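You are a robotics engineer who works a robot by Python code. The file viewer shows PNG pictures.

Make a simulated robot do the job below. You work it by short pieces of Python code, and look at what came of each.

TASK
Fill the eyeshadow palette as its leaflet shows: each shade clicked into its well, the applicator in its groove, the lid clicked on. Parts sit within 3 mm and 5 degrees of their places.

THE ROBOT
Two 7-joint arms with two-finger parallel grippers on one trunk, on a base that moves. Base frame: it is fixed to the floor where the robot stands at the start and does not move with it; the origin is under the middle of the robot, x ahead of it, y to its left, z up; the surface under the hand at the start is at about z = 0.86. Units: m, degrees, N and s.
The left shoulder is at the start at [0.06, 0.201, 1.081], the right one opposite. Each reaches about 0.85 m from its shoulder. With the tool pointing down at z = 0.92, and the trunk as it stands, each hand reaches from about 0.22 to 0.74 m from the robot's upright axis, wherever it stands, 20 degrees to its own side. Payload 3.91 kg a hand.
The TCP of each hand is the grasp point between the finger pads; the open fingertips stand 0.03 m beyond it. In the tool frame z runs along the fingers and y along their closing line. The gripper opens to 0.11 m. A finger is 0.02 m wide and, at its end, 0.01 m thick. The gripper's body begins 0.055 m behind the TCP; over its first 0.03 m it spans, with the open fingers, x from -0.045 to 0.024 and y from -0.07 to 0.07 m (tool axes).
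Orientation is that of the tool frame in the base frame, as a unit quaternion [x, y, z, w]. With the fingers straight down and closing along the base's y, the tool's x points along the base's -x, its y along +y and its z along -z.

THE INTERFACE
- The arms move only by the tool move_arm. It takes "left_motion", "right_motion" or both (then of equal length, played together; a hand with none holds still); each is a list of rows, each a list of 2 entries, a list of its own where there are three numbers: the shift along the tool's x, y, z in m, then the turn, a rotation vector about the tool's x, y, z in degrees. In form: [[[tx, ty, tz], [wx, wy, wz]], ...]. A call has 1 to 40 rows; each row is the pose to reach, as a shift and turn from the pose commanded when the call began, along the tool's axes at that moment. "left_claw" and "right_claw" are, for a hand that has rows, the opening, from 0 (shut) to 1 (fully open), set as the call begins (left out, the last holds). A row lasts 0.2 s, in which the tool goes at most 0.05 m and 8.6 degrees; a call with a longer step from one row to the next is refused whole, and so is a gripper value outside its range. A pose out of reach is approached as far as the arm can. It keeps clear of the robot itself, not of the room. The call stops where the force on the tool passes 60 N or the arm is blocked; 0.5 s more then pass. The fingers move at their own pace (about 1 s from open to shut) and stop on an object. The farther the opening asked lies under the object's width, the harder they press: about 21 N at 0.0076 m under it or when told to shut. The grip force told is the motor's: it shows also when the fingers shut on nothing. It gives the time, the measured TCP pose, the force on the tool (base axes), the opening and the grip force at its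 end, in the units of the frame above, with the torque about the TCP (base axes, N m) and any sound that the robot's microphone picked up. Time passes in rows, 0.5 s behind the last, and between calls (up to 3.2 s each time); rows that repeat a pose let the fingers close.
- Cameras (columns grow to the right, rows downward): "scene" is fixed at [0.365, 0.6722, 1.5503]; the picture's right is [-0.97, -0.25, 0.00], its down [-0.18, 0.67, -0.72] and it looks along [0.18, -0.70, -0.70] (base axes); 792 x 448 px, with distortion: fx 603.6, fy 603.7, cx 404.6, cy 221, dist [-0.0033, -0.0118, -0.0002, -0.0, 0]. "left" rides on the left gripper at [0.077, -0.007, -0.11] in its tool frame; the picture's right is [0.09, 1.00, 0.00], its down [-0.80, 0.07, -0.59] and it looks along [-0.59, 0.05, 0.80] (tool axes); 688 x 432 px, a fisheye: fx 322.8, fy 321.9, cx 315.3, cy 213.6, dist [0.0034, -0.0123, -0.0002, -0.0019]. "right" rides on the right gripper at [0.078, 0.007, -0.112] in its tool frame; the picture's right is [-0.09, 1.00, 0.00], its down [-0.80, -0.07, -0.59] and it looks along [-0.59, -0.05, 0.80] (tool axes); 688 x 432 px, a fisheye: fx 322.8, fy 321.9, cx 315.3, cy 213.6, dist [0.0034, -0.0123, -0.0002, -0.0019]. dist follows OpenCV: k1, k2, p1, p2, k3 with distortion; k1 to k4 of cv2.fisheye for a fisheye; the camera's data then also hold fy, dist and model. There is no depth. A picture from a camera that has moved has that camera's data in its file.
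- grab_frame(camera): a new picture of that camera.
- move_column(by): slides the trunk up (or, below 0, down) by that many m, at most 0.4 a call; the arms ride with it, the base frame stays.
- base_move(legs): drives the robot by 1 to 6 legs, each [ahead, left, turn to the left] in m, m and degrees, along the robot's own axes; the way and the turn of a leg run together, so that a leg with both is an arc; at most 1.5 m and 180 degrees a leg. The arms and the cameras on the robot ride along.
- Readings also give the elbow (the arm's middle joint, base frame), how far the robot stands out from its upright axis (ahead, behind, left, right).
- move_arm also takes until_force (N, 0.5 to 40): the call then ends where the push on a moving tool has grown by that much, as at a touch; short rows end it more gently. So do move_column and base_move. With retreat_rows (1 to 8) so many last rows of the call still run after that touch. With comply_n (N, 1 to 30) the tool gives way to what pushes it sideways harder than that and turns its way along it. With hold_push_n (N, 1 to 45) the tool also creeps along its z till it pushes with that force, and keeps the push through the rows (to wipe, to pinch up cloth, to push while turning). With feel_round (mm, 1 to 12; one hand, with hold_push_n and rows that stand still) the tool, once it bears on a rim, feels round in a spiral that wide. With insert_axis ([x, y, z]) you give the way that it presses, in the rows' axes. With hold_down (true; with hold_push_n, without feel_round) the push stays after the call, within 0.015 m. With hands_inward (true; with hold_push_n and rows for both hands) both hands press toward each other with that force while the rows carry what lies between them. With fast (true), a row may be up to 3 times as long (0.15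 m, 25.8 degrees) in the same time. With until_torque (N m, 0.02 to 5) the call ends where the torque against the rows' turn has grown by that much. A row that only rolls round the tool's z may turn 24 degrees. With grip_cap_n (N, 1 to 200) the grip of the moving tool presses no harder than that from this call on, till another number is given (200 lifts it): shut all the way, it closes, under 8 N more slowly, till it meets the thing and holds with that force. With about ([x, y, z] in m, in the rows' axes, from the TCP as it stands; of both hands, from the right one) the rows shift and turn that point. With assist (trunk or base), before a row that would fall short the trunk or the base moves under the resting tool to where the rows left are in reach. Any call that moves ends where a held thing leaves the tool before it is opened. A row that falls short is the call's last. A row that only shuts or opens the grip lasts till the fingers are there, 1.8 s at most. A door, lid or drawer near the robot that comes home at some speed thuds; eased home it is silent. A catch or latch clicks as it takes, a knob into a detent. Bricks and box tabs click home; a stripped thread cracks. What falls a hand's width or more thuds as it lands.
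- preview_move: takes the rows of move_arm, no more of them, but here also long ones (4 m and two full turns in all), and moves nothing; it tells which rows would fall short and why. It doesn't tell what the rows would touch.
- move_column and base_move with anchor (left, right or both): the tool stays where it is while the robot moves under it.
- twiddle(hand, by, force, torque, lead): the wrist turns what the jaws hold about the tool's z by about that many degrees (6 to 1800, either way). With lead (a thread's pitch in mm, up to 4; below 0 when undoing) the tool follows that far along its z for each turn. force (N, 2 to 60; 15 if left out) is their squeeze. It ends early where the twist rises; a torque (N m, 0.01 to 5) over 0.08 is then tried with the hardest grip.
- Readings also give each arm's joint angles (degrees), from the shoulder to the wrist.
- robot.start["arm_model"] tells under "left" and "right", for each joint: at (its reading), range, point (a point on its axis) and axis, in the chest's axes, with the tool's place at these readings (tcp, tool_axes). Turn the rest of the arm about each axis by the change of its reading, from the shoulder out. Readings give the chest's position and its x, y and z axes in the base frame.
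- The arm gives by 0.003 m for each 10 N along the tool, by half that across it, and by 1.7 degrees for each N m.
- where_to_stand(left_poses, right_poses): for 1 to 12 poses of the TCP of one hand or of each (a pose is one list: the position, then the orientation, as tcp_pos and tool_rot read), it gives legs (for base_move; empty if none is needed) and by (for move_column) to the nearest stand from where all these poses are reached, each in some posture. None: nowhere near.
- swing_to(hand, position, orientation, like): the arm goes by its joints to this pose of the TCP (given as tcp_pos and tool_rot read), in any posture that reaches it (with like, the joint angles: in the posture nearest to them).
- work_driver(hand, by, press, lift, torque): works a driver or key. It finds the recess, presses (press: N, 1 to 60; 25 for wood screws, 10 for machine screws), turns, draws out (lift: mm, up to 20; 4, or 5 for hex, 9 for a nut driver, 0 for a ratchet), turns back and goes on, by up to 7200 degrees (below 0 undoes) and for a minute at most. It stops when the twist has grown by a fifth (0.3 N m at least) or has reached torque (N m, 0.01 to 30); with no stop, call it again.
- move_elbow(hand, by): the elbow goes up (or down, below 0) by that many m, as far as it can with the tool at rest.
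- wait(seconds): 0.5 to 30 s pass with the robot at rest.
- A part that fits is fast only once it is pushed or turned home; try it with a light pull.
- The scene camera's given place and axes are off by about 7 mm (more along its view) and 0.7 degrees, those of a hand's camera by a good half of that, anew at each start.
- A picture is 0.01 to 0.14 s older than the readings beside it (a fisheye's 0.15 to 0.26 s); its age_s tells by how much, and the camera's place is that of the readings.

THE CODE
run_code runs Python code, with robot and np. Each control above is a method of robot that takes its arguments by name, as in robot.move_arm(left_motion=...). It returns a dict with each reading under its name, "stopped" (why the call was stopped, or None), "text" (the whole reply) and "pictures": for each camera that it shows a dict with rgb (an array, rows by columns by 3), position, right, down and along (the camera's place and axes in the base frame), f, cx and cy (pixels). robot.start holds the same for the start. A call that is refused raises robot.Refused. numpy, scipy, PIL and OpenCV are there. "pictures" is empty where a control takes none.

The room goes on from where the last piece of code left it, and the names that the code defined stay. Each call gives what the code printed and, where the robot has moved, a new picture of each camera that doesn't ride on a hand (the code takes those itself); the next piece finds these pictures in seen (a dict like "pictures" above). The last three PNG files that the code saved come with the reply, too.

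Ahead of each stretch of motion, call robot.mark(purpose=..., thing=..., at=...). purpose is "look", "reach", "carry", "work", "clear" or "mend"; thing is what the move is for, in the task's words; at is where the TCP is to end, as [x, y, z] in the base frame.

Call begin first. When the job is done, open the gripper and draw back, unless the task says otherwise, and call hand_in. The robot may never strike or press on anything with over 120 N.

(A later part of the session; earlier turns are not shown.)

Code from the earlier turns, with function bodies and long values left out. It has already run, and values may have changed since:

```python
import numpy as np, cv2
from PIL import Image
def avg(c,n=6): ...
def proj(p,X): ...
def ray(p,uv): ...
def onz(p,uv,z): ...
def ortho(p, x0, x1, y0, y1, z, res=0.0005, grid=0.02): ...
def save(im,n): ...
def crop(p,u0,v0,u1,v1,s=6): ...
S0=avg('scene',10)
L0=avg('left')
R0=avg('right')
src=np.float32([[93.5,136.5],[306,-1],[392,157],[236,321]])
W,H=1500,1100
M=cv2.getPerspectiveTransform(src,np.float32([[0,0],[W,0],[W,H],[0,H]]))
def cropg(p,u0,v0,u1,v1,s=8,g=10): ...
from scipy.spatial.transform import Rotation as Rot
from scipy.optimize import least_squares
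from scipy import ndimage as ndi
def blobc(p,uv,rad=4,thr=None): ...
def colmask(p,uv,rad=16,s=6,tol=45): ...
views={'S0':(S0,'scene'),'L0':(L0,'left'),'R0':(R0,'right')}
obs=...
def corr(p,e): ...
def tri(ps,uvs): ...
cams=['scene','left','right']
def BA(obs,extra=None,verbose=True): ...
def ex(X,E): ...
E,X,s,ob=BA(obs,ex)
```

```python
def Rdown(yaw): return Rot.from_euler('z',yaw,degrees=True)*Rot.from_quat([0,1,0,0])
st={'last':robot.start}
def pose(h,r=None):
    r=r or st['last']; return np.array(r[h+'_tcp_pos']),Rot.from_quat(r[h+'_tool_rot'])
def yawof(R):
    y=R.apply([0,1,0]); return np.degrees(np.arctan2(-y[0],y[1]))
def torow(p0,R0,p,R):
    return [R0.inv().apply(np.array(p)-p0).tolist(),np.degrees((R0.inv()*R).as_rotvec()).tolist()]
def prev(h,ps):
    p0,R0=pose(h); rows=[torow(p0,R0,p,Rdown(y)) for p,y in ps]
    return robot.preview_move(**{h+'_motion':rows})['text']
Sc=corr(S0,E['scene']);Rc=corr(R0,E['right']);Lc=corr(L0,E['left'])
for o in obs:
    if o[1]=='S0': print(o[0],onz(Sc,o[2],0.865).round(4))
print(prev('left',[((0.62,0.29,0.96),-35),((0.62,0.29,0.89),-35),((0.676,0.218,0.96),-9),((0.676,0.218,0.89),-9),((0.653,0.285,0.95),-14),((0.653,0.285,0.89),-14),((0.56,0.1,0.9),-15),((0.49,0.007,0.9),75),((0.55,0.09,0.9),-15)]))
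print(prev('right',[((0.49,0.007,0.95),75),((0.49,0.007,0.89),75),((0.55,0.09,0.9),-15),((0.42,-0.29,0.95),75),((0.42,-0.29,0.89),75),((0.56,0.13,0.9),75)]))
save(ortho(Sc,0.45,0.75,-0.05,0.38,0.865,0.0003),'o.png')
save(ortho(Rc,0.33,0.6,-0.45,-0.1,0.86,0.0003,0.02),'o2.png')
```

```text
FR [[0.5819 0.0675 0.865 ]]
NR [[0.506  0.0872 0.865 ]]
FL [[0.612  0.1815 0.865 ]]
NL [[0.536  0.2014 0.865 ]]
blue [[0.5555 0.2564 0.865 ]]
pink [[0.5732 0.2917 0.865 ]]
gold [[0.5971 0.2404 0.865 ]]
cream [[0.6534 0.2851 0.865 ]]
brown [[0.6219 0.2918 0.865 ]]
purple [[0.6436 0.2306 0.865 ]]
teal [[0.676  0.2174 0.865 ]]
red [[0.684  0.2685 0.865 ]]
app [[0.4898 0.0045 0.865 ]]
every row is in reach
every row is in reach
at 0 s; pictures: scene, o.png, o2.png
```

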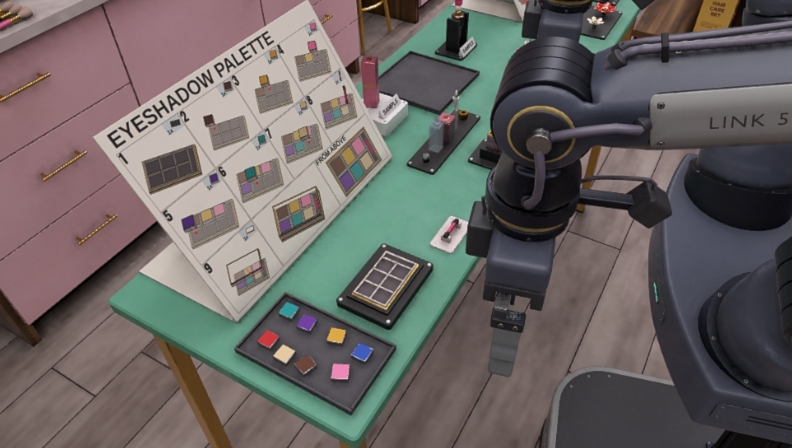

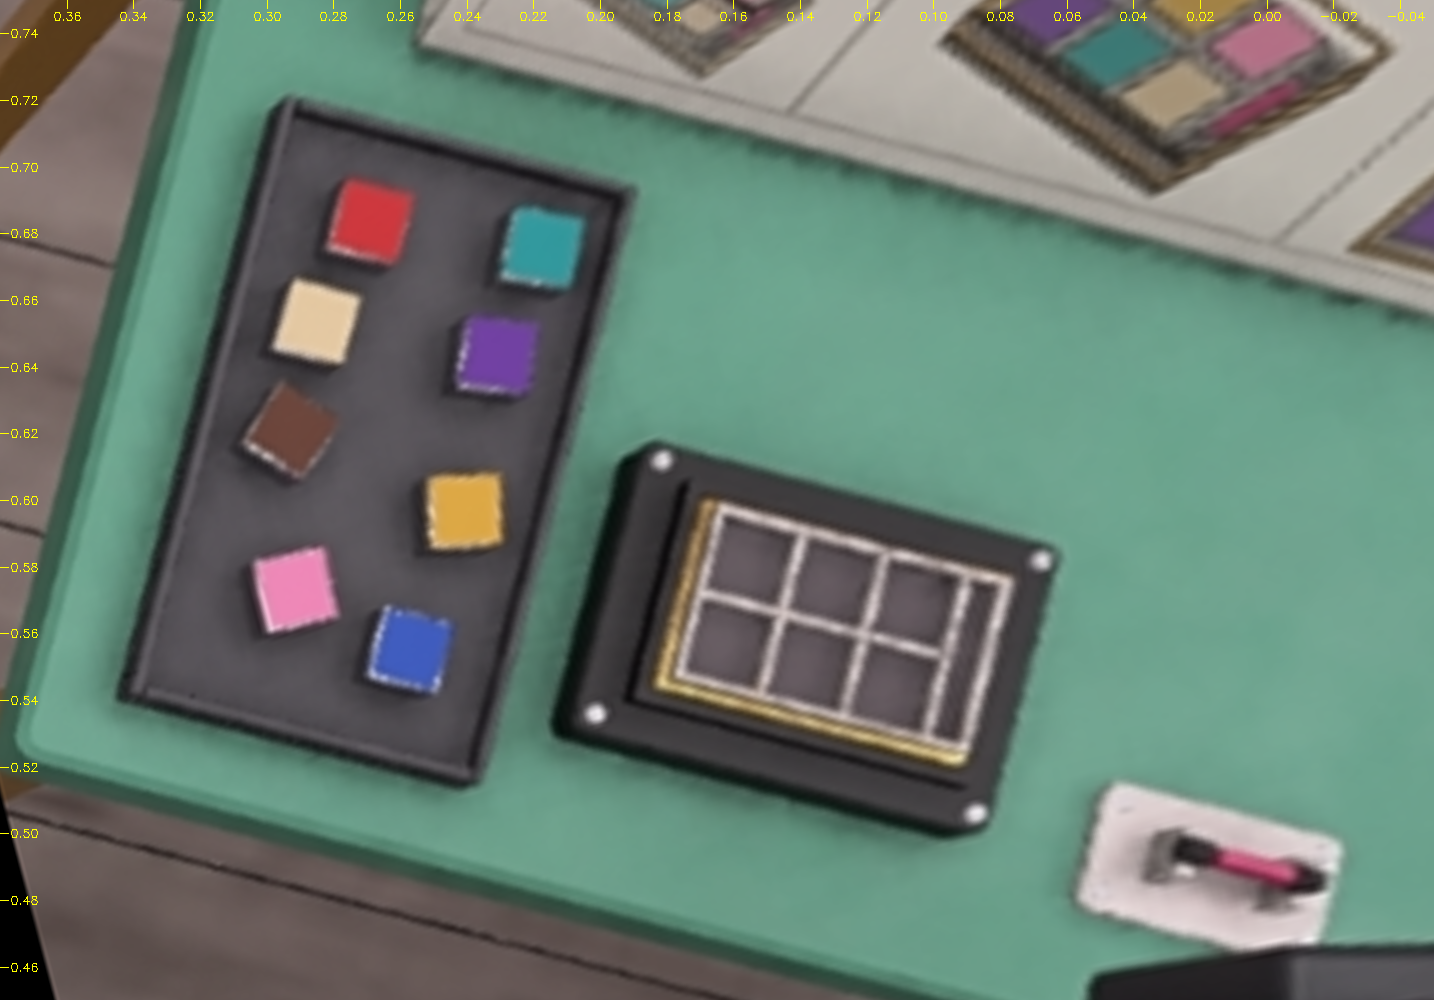

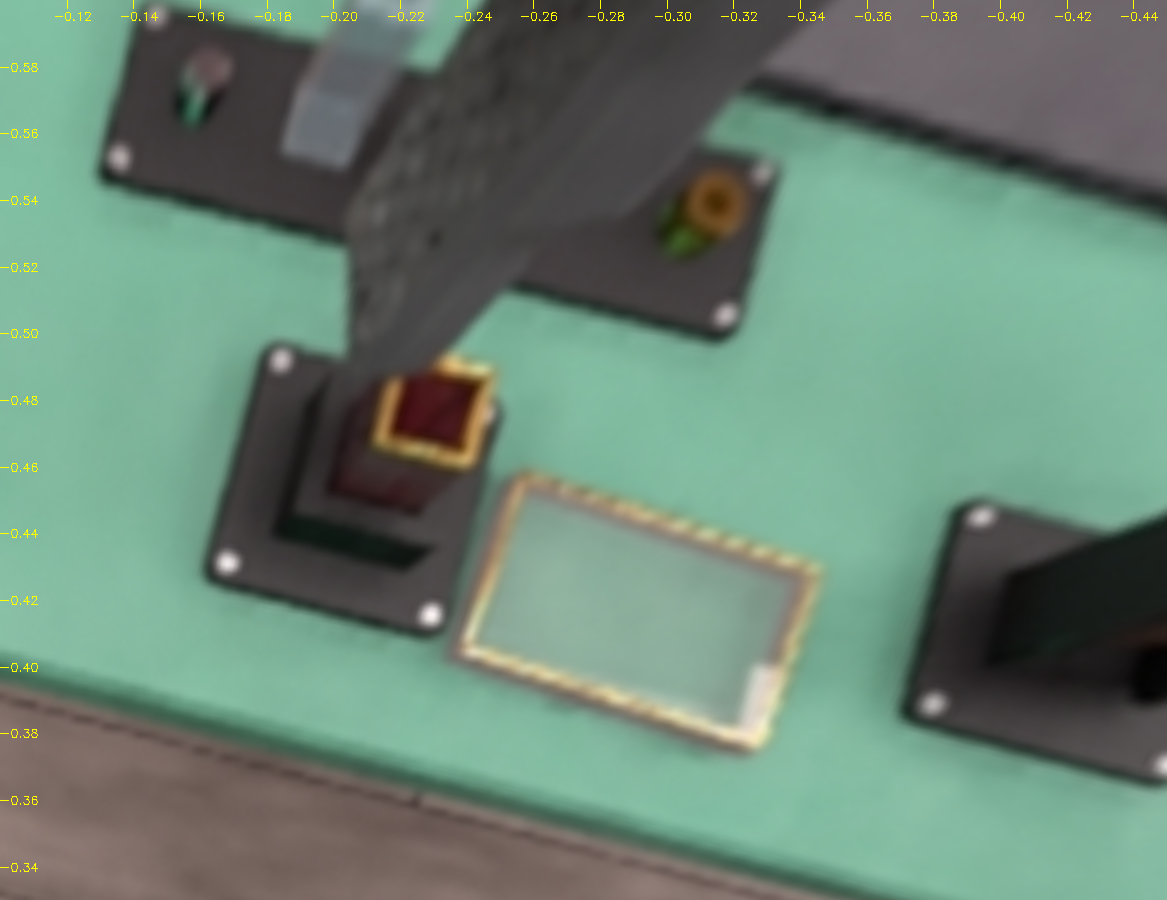

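```python
from scipy.spatial.transform import Slerp
from scipy.interpolate import PchipInterpolator
def brief(r,h):
    p,R=pose(h,r); tz=R.apply([0,0,1])
    print('t',r['time'],'stopped',r['stopped'],'| pos',p,'yaw %.2f'%yawof(R),'tilt',np.degrees(tz[:2]).round(2),'F',r[h+'_contact_force'],'M',r[h+'_moment'],'w',r[h+'_grip_width'],'g',r[h+'_grasp_force'])
    for k,v in r.items():
        if k not in robot.start and k!='pictures': print('   ',k,':',v)
def pathrows(h,wps,vmax=0.04,wmax=7.5,nmin=2,hold=0,p0R0=None):
    # wps: list of (pos, yaw or Rot); smooth path through them
    p0,R0=p0R0 or pose(h)
    Ps=[p0]+[np.array(w[0],float) for w in wps]
    Rs=[R0]+[w[1] if isinstance(w[1],Rot) else Rdown(w[1]) for w in wps]
    d=[max(np.linalg.norm(Ps[i+1]-Ps[i])/vmax,np.degrees((Rs[i].inv()*Rs[i+1]).magnitude())/wmax,1e-3) for i in range(len(wps))]
    s=np.r_[0,np.cumsum(d)]
    f=PchipInterpolator(s,np.array(Ps)) ; sl=Slerp(s,Rot.concatenate(Rs))
    n=max(nmin,int(np.ceil(s[-1]*1.3)))
    while True:
        t=np.arange(1,n+1)/n; u=np.clip((0.45*t+0.55*(3*t*t-2*t**3))*s[-1],0,s[-1])
        pp=f(u); RR=sl(u)
        dp=np.linalg.norm(np.diff(np.vstack([p0,pp]),axis=0),axis=1).max()
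        RA=Rot.concatenate([R0,RR]); dr=np.degrees((RA[:-1].inv()*RA[1:]).magnitude()).max()
        if dp<0.048 and dr<8.3: break
        n+=1
    rows=[torow(p0,R0,pp[i],RR[i]) for i in range(n)]
    return rows+[rows[-1]]*hold, Ps[-1],Rs[-1]
cmd={}
def go(h,wps,claw=None,vmax=0.04,wmax=7.5,nmin=2,hold=0,**kw):
    rows,pe,Re=pathrows(h,wps,vmax,wmax,nmin,hold,cmd.get(h))
    a={h+'_motion':rows}
    if claw is not None: a[h+'_claw']=claw
    r=robot.move_arm(**a,**kw); st['last']=r
    if r['stopped'] or 'hold_push_n' in kw or 'comply_n' in kw: cmd.pop(h,None)
    else: cmd[h]=(pe,Re)
    brief(r,h); return r
def snap(name,cam,n=4):
    p=avg(cam,n); views[name]=(p,cam); p['tcp']=pose(cam) if cam!='scene' else None; return p
robot.mark(purpose='reach',thing='brown shade',at=[0.622,0.292,0.892])
r=go('left',[((0.565,0.29,0.98),-22)],claw=0.31)
print(r['text'])
L1=snap('L1','left')
save(cv2.resize(L1['rgb'],None,fx=2,fy=2,interpolation=cv2.INTER_CUBIC),'a.png')
save(ortho(corr(L1,E['left']),0.48,0.73,0.03,0.36,0.865,0.00025),'o.png')
```

```text
t 2.7 stopped None | pos [0.5638 0.2895 0.9816] yaw -21.90 tilt [-0.22  0.04] F [0.2, -0.5, 0.2] M [0.0, -0.01, 0.03] w 0.0349 g 0.0
    left joints allow a turn about the tool's z of : [170.0, -230.0]
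time: 2.7
left_tcp_pos: [0.5638, 0.2895, 0.9816]
left_tool_rot: [0.19, 0.982, 0.0, -0.002]
left_contact_force: [0.2, -0.5, 0.2]
left_moment: [0.0, -0.01, 0.03]
left_grip_width: 0.0349
left_grasp_force: 0.0
left_joint angles: [6.7, 40.3, 2.4, 73.9, -23.8, 66.1, -17.0]
left_elbow: [0.2777, 0.3139, 1.3155]
right_tcp_pos: [0.3739, -0.0547, 1.1226]
right_tool_rot: [0.0, 1.0, -0.001, 0.0]
right_contact_force: [0.3, 0.3, -0.1]
right_moment: [0.0, 0.01, 0.0]
right_grip_width: 0.1098
right_grasp_force: 0.1
right_joint angles: [-38.0, 17.9, -3.1, 98.9, -15.9, 75.6, 40.6]
right_elbow: [0.1418, -0.2519, 1.4038]
left joints allow a turn about the tool's z of: [170.0, -230.0]
trunk travel left (down, up): [-0.525, 0.065]
robot x, y, heading: [-0.0006, -0.0006, -0.1]
stands out: [0.611, 0.287, 0.379, 0.321]
chest position: [0.0017, -0.0001, 1.0805]
chest axes: [[1.0, 0.0, -0.0019], [0.0, 1.0, -0.0005], [0.0019, 0.0005, 1.0]]
at 3 s; pictures: scene, a.png, o.png
```

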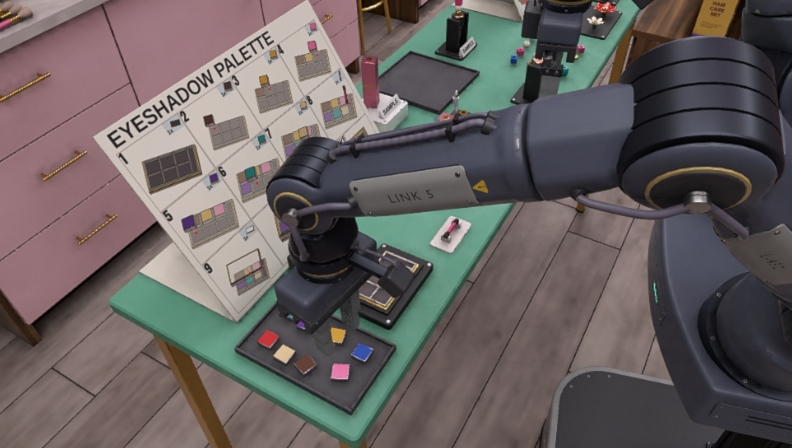

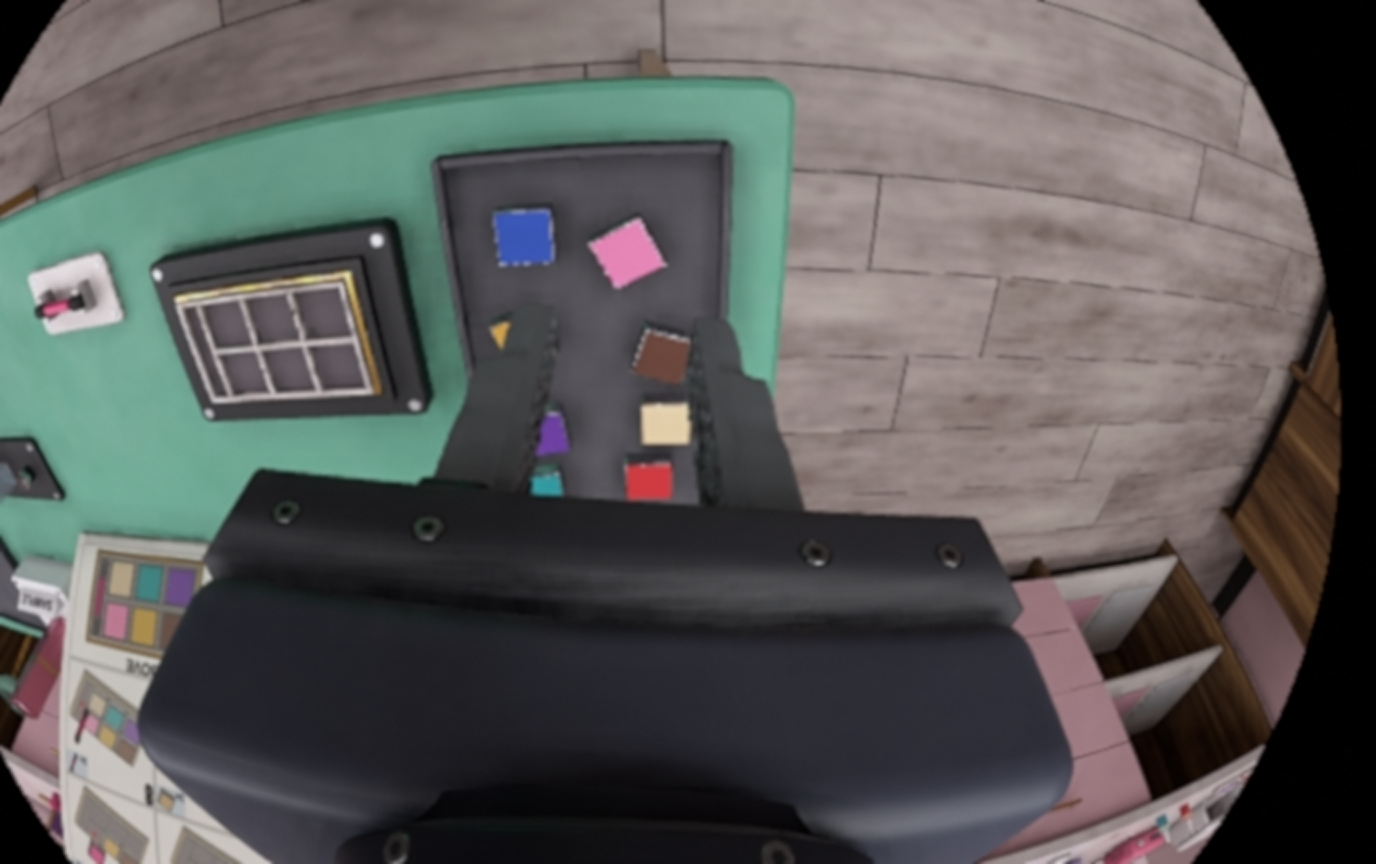

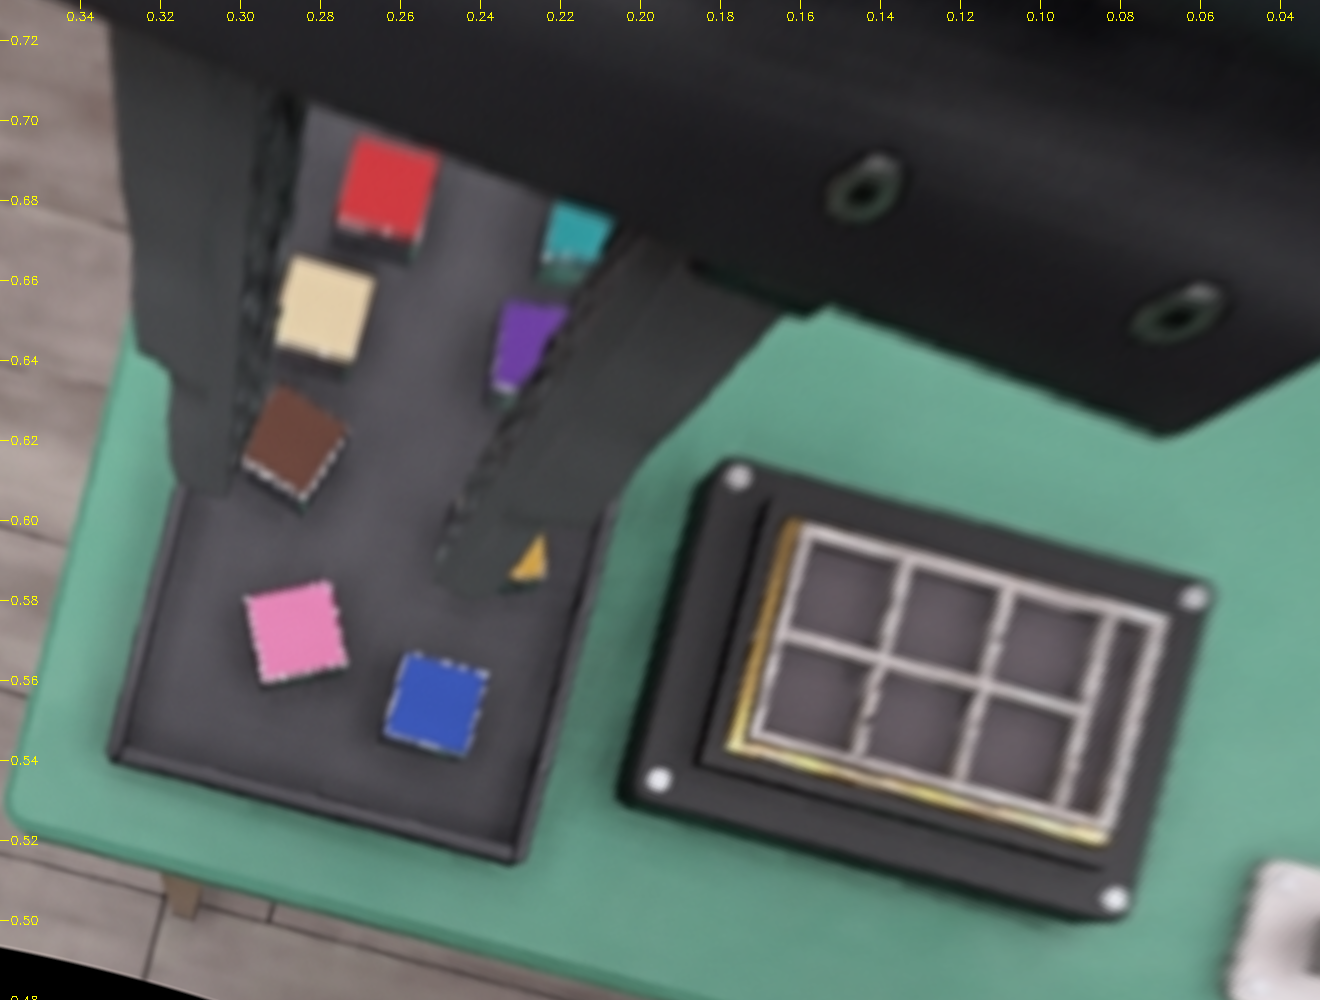

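```python
def P_(vw): 
    p,c=views[vw]; return corr(p,E[c])
def addobs(n,vw,uv,s):
    global obs
    obs=[o for o in obs if not(o[0]==n and o[1]==vw)]; obs.append((n,vw,np.array(uv,float),s))
for n,uv in [('NL',(188.3,120)),('NR',(78.5,137)),('FL',(207.5,202)),('FR',(104.5,206.5))]:
    c=blobc(L1,uv,5); addobs(n,'L1',c,0.3); print(n,c)
for n,uv in [('blue',(262,118)),('pink',(313,126)),('cream',(332,212)),('brown',(331,178)),('red',(324,240))]:
    c=colmask(L1,uv,rad=28,tol=25 if n=='brown' else 55).mean(0); addobs(n,'L1',c,0.5 if n in('blue','pink') else 0.8); print(n,c)
E,X,s,ob=BA(obs,ex)
save(cropg(L1,65,100,225,220,9),'a.png')
save(cropg(L1,215,90,405,260,7),'b.png')
```

```text
NL [187.89959147 119.71847481]
NR [ 78.19548709 137.02798872]
FL [206.92715713 202.2448683 ]
FR [104.09418222 206.26915477]
blue [261.49970198 118.22195952]
pink [313.30631728 126.42352215]
cream [332.35957336 211.65617066]
brown [331.05476081 179.79576381]
red [324.1399679  240.66618244]
scene [-3.5  1.7 22.3] [-0.29 -0.65  0.45]
left [ 0.6 -2.  -5.4] [ 0.03 -0.57 -0.16]
right [-2.2 -4.1 -2.2] [ 0.3  -0.14  0.17]
FL [0.6027 0.176  0.8702] [1.4 1.5 2.4]
FR [0.5723 0.0636 0.8703] [1.3 1.4 2.4]
NL [0.5282 0.1962 0.8702] [1.4 1.5 2.4]
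NR [0.4981 0.0837 0.8703] [1.3 1.5 2.4]
app [0.4813 0.0053 0.8743] [1.6 1.6 2.9]
blue [0.547  0.2513 0.871 ] [1.5 1.6 2.5]
brown [0.6128 0.2854 0.8703] [1.9 1.9 3.2]
cream [0.6432 0.2786 0.8709] [1.7 1.7 2.6]
gold [0.5877 0.2353 0.8709] [1.5 1.7 2.6]
pink [0.5648 0.2855 0.8709] [1.5 1.7 2.6]
red [0.6739 0.2619 0.8697] [2.3 2.  3.3]
rms 0.4366876167612942
at 3 s; pictures: a.png, b.png
```

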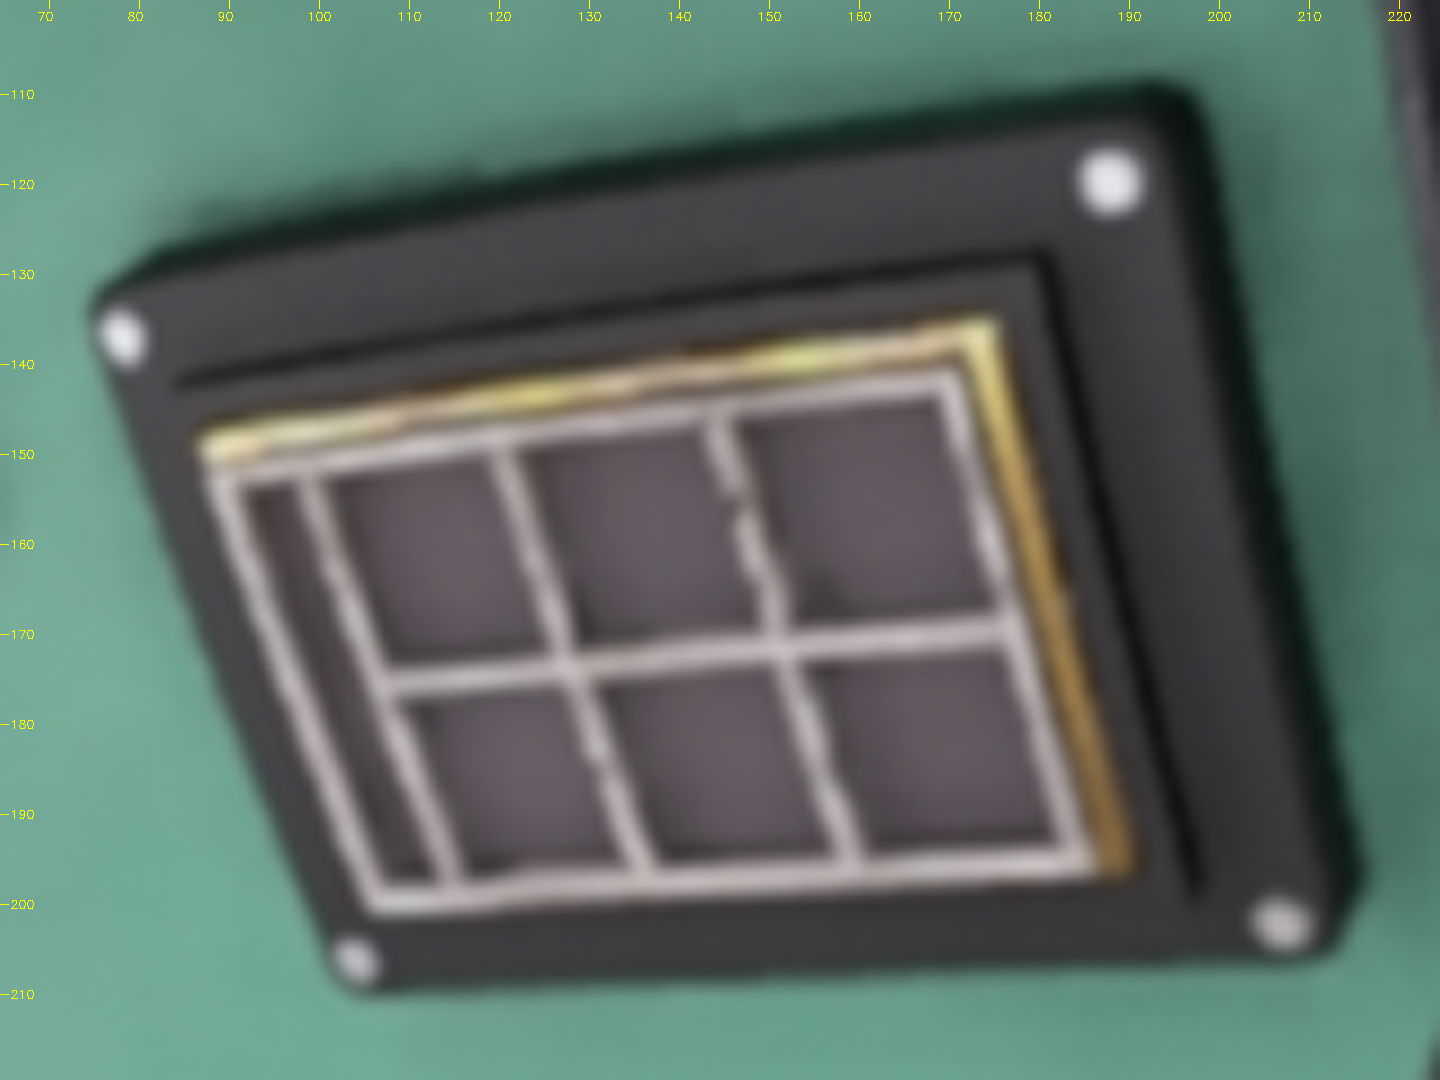

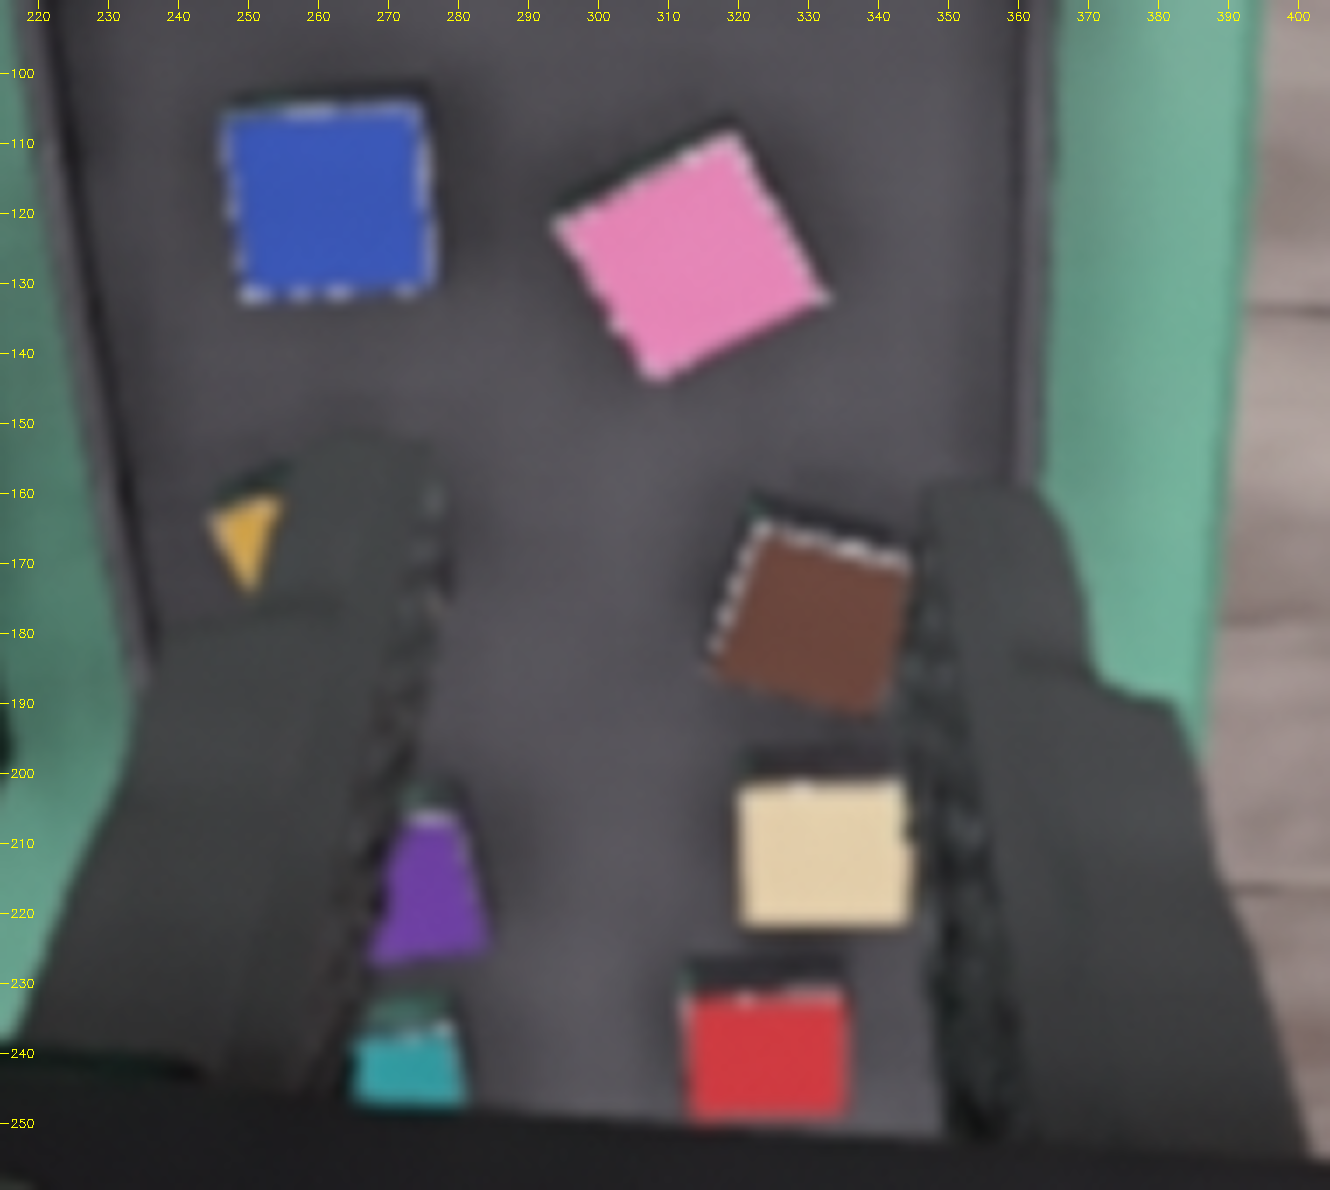

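```python
def enh(im,g=0.5):
    return np.clip(255*(im/255.)**g*1.25,0,255).astype(np.uint8)
def overlay(p,box,s,items,base=None,gam=None):
    u0,v0,u1,v1=box; im=cropg(base or p,u0,v0,u1,v1,s)
    if gam: im=enh(im,gam)
    im=np.ascontiguousarray(im)
    for cam,pts,col in items:
        uv=(proj(cam,np.array(pts))-[u0,v0]+.5)*s
        cv2.polylines(im,[np.round(uv*16).astype(np.int32)],False,col,1,cv2.LINE_AA,4)
    return im
def fingerpts(tcp,w):
    p,R=tcp; out=[]
    for sg in(1,-1):
        y=sg*w/2; y2=sg*(w/2+0.01)
        out.append(p+R.apply([[0.01,y,-0.03],[0.01,y,0.03],[-0.01,y,0.03],[-0.01,y,-0.03]]))
        out.append(p+R.apply([[0.01,y,0.03],[0.01,y2,0.03],[0.01,y2,0.01]]))
    return out
L0['tcp']=pose('left',robot.start);R0['tcp']=pose('right',robot.start)
it=[(L1,q,(255,0,0)) for q in fingerpts(L1['tcp'],0.0349)]+[(P_('L1'),q,(0,255,255)) for q in fingerpts(L1['tcp'],0.0349)]
save(overlay(L1,(215,130,405,260),7,it,gam=0.6),'a.png')
it=[(L0,q,(255,0,0)) for q in fingerpts(L0['tcp'],0.1102)]+[(P_('L0'),q,(0,255,255)) for q in fingerpts(L0['tcp'],0.1102)]
save(np.hstack([overlay(L0,(140,135,230,260),8,it,gam=0.6),overlay(L0,(395,135,485,260),8,it,gam=0.6)]),'b.png')
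it=[(R0,q,(255,0,0)) for q in fingerpts(R0['tcp'],0.1098)]+[(P_('R0'),q,(0,255,255)) for q in fingerpts(R0['tcp'],0.1098)]
save(np.hstack([overlay(R0,(150,145,240,270),8,it,gam=0.6),overlay(R0,(405,145,495,270),8,it,gam=0.6)]),'c.png')
for p in (L0,L1,R0):
    t,R=p['tcp']; print(R.inv().apply(p['position']-t),R.inv().apply([p['right'],p['down'],p['along']]).round(4))
```

```text
[ 0.07791784 -0.0061     -0.10884438] [[ 8.790e-02  9.961e-01  9.000e-04]
 [-8.002e-01  7.120e-02 -5.955e-01]
 [-5.932e-01  5.170e-02  8.034e-01]]
[ 0.07800073 -0.0071256  -0.1091892 ] [[ 8.840e-02  9.961e-01  6.000e-04]
 [-8.002e-01  7.140e-02 -5.955e-01]
 [-5.932e-01  5.220e-02  8.034e-01]]
[ 0.07737685  0.0068     -0.11165498] [[-0.0894  0.996   0.0016]
 [-0.8021 -0.071  -0.5931]
 [-0.5906 -0.0543  0.8052]]
at 3 s; pictures: a.png, b.png, c.png
```

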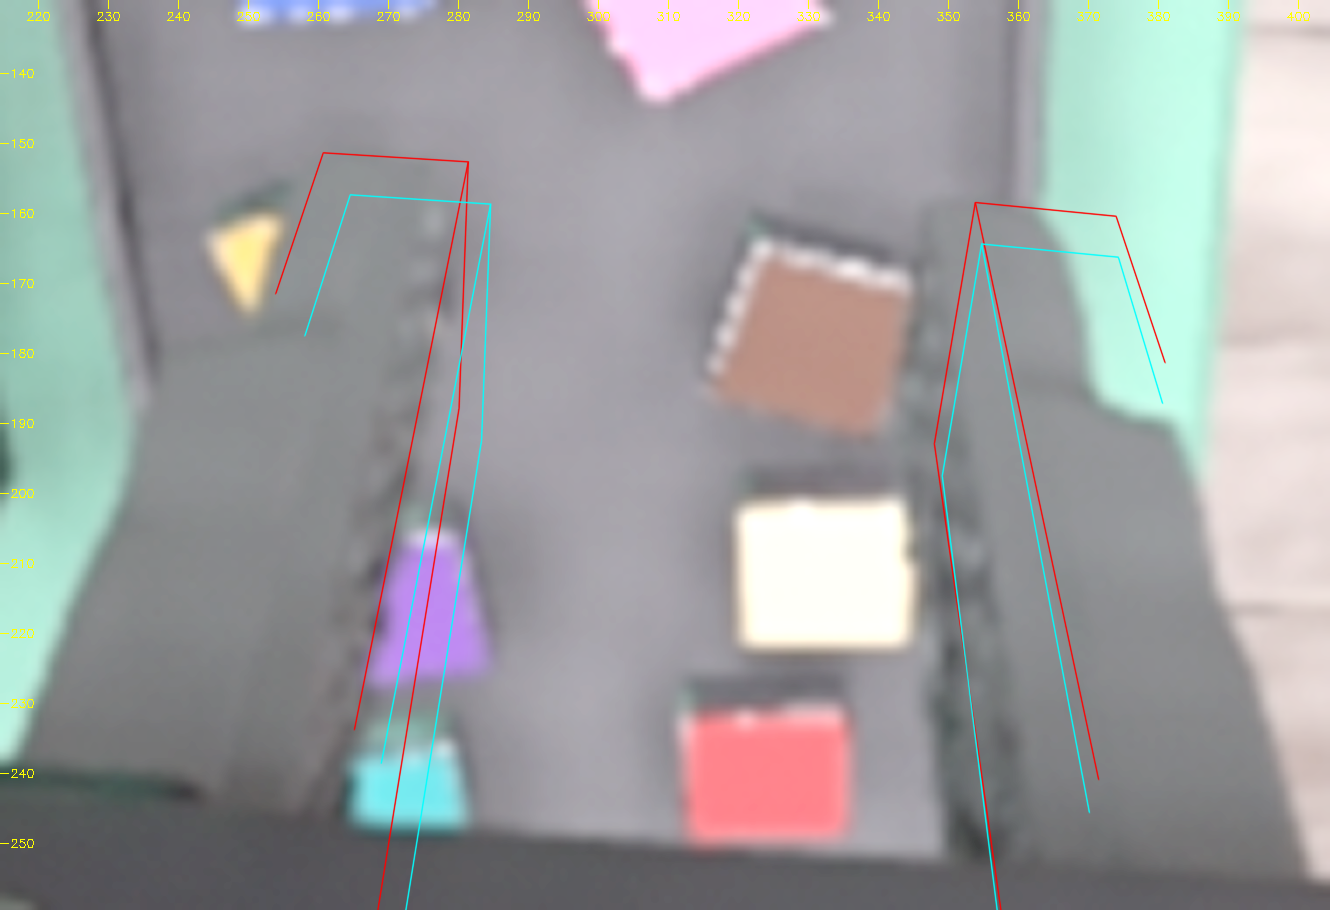

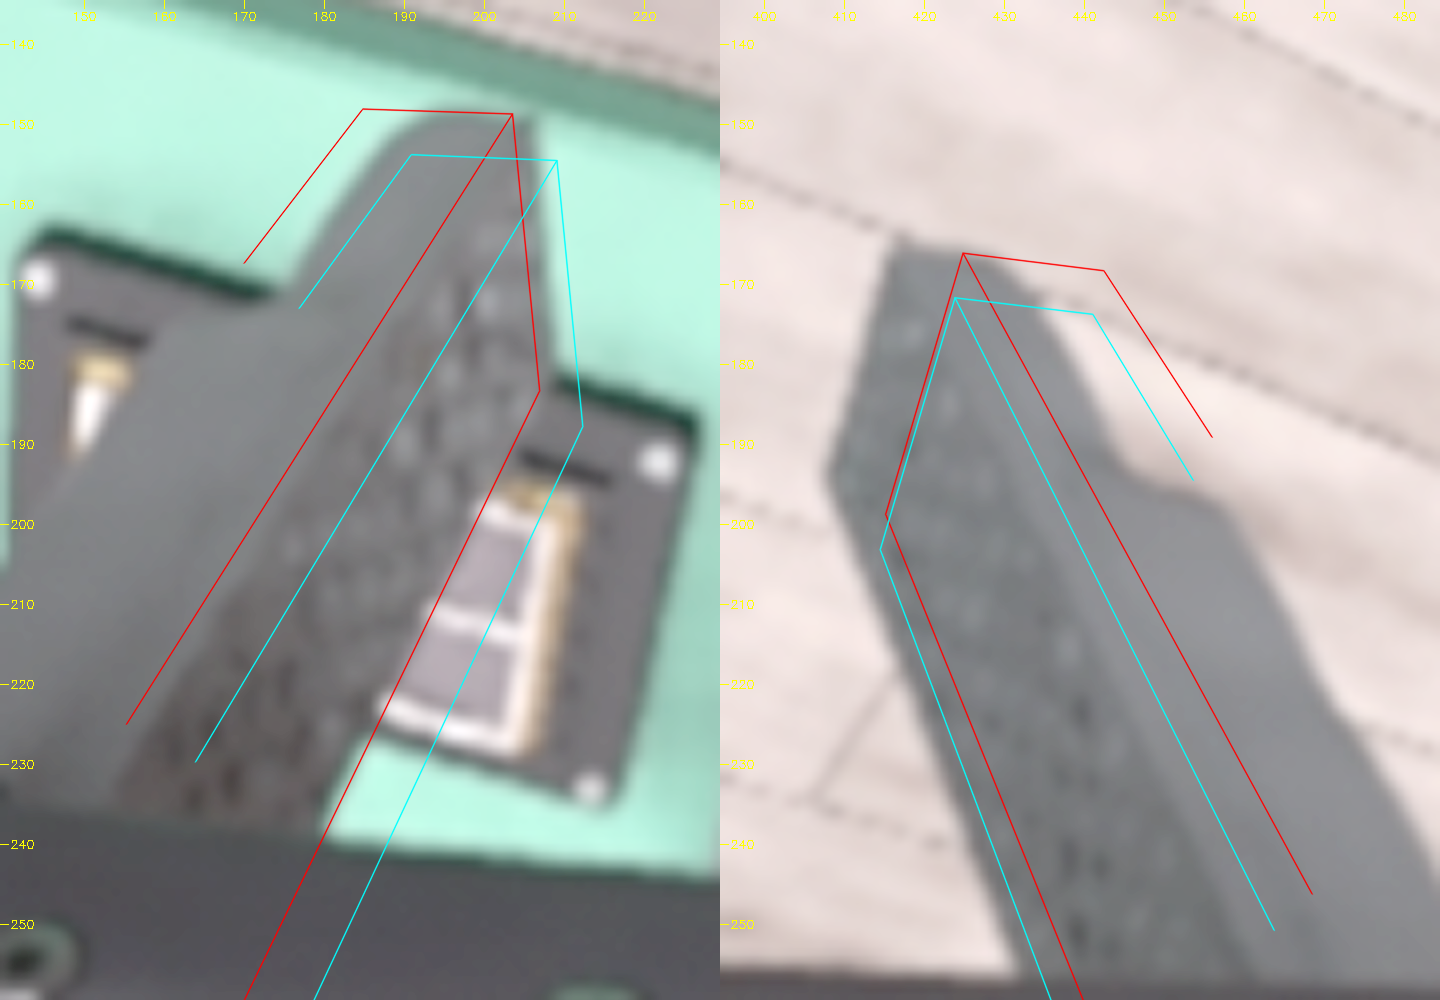

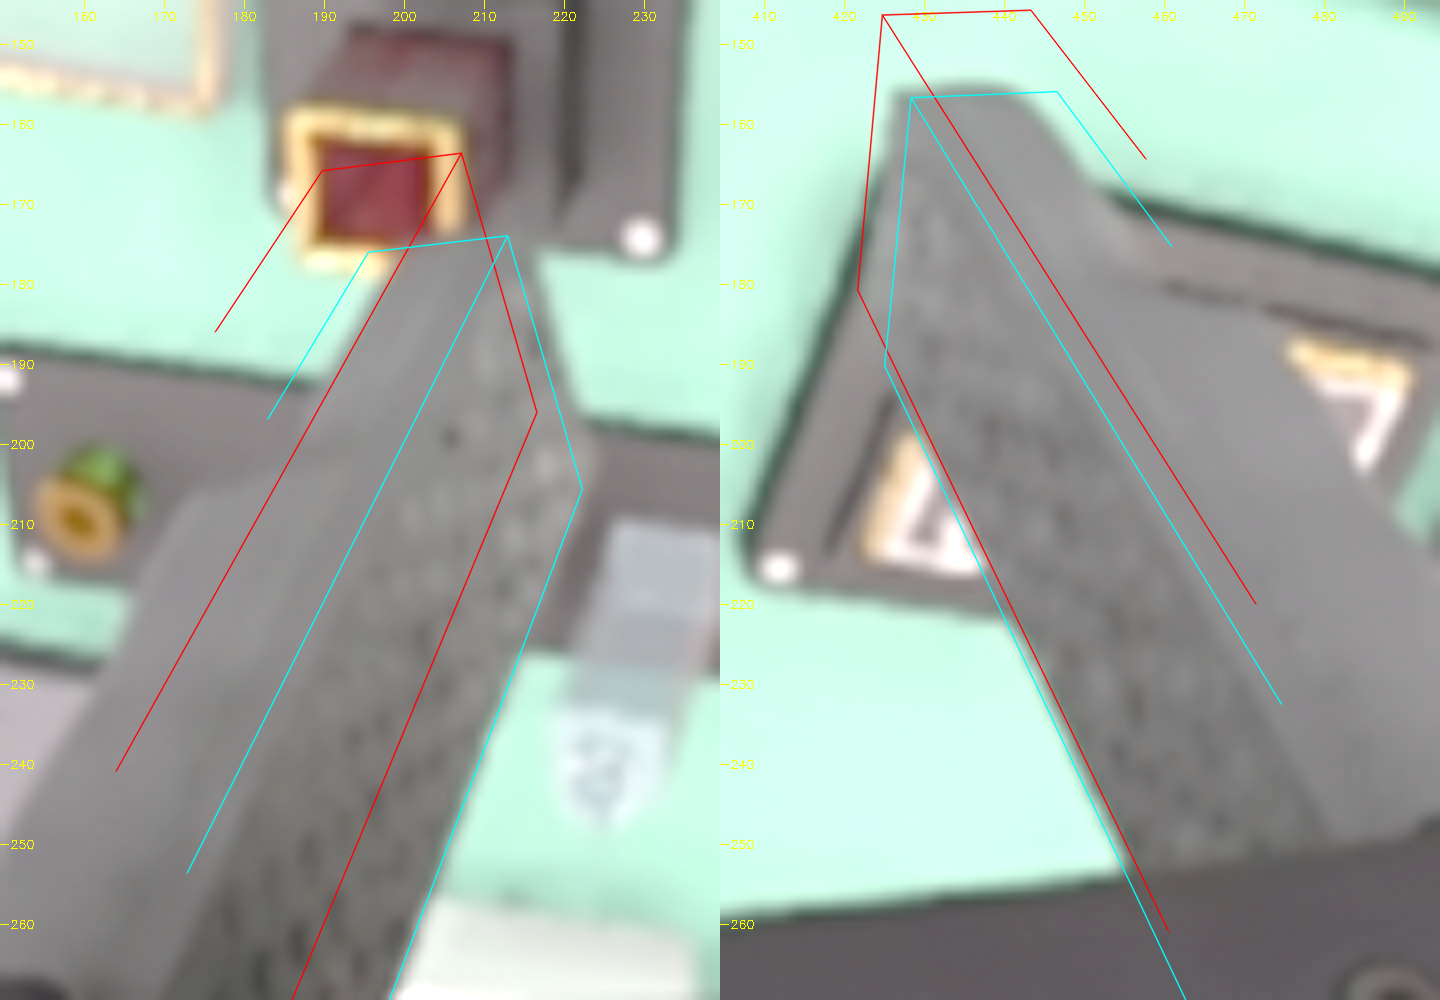

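```python
for i in range(3):
    r=robot.grab_frame(camera='left'); print({k:v for k,v in r.items() if k not in('pictures',)}, r['pictures']['left']['position'])
save(np.vstack([enh(cropg(L1,125,235,505,300,4),0.5),enh(cropg(R0,125,250,505,315,4),0.5)]),'a.png')
def darkc(p,uv,rad=9):
    u,v=int(uv[0]),int(uv[1]); s=6
    g=cv2.resize(p['rgb'][v-rad:v+rad+1,u-rad:u+rad+1].astype(np.float32).mean(2),None,fx=s,fy=s,interpolation=cv2.INTER_CUBIC)
    g2=ndi.gaussian_filter(g,s*1.2)-ndi.gaussian_filter(g,s*3)
    c=(rad*s+s//2); sub=g2[c-3*s:c+3*s,c-3*s:c+3*s]
    i,j=np.unravel_index(np.argmin(sub),sub.shape)
    return np.array([(j+c-3*s+.5)/s-.5+u-rad,(i+c-3*s+.5)/s-.5+v-rad])
scrL=[darkc(L1,uv) for uv in [(143,255.5),(213.5,263.5),(408,276),(475,277.5)]]
scrR=[darkc(R0,uv) for uv in [(158,292.5),(224,292.5),(418,280.5),(490,271)]]
print(scrL,scrR)
```

```text
{'stopped': None, 'text': 'taken', 'taken': ''} [0.4892 0.3119 1.0911]
{'stopped': None, 'text': 'taken', 'taken': ''} [0.4892 0.3119 1.0911]
{'stopped': None, 'text': 'taken', 'taken': ''} [0.4892 0.3119 1.0911]
[array([142.25      , 255.08333333]), array([213.41666667, 263.25      ]), array([407.75, 276.25]), array([474.58333333, 276.91666667])] [array([157.08333333, 292.41666667]), array([223.58333333, 292.41666667]), array([417.75      , 280.08333333]), array([489.75, 270.75])]
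at 3 s; pictures: a.png
```

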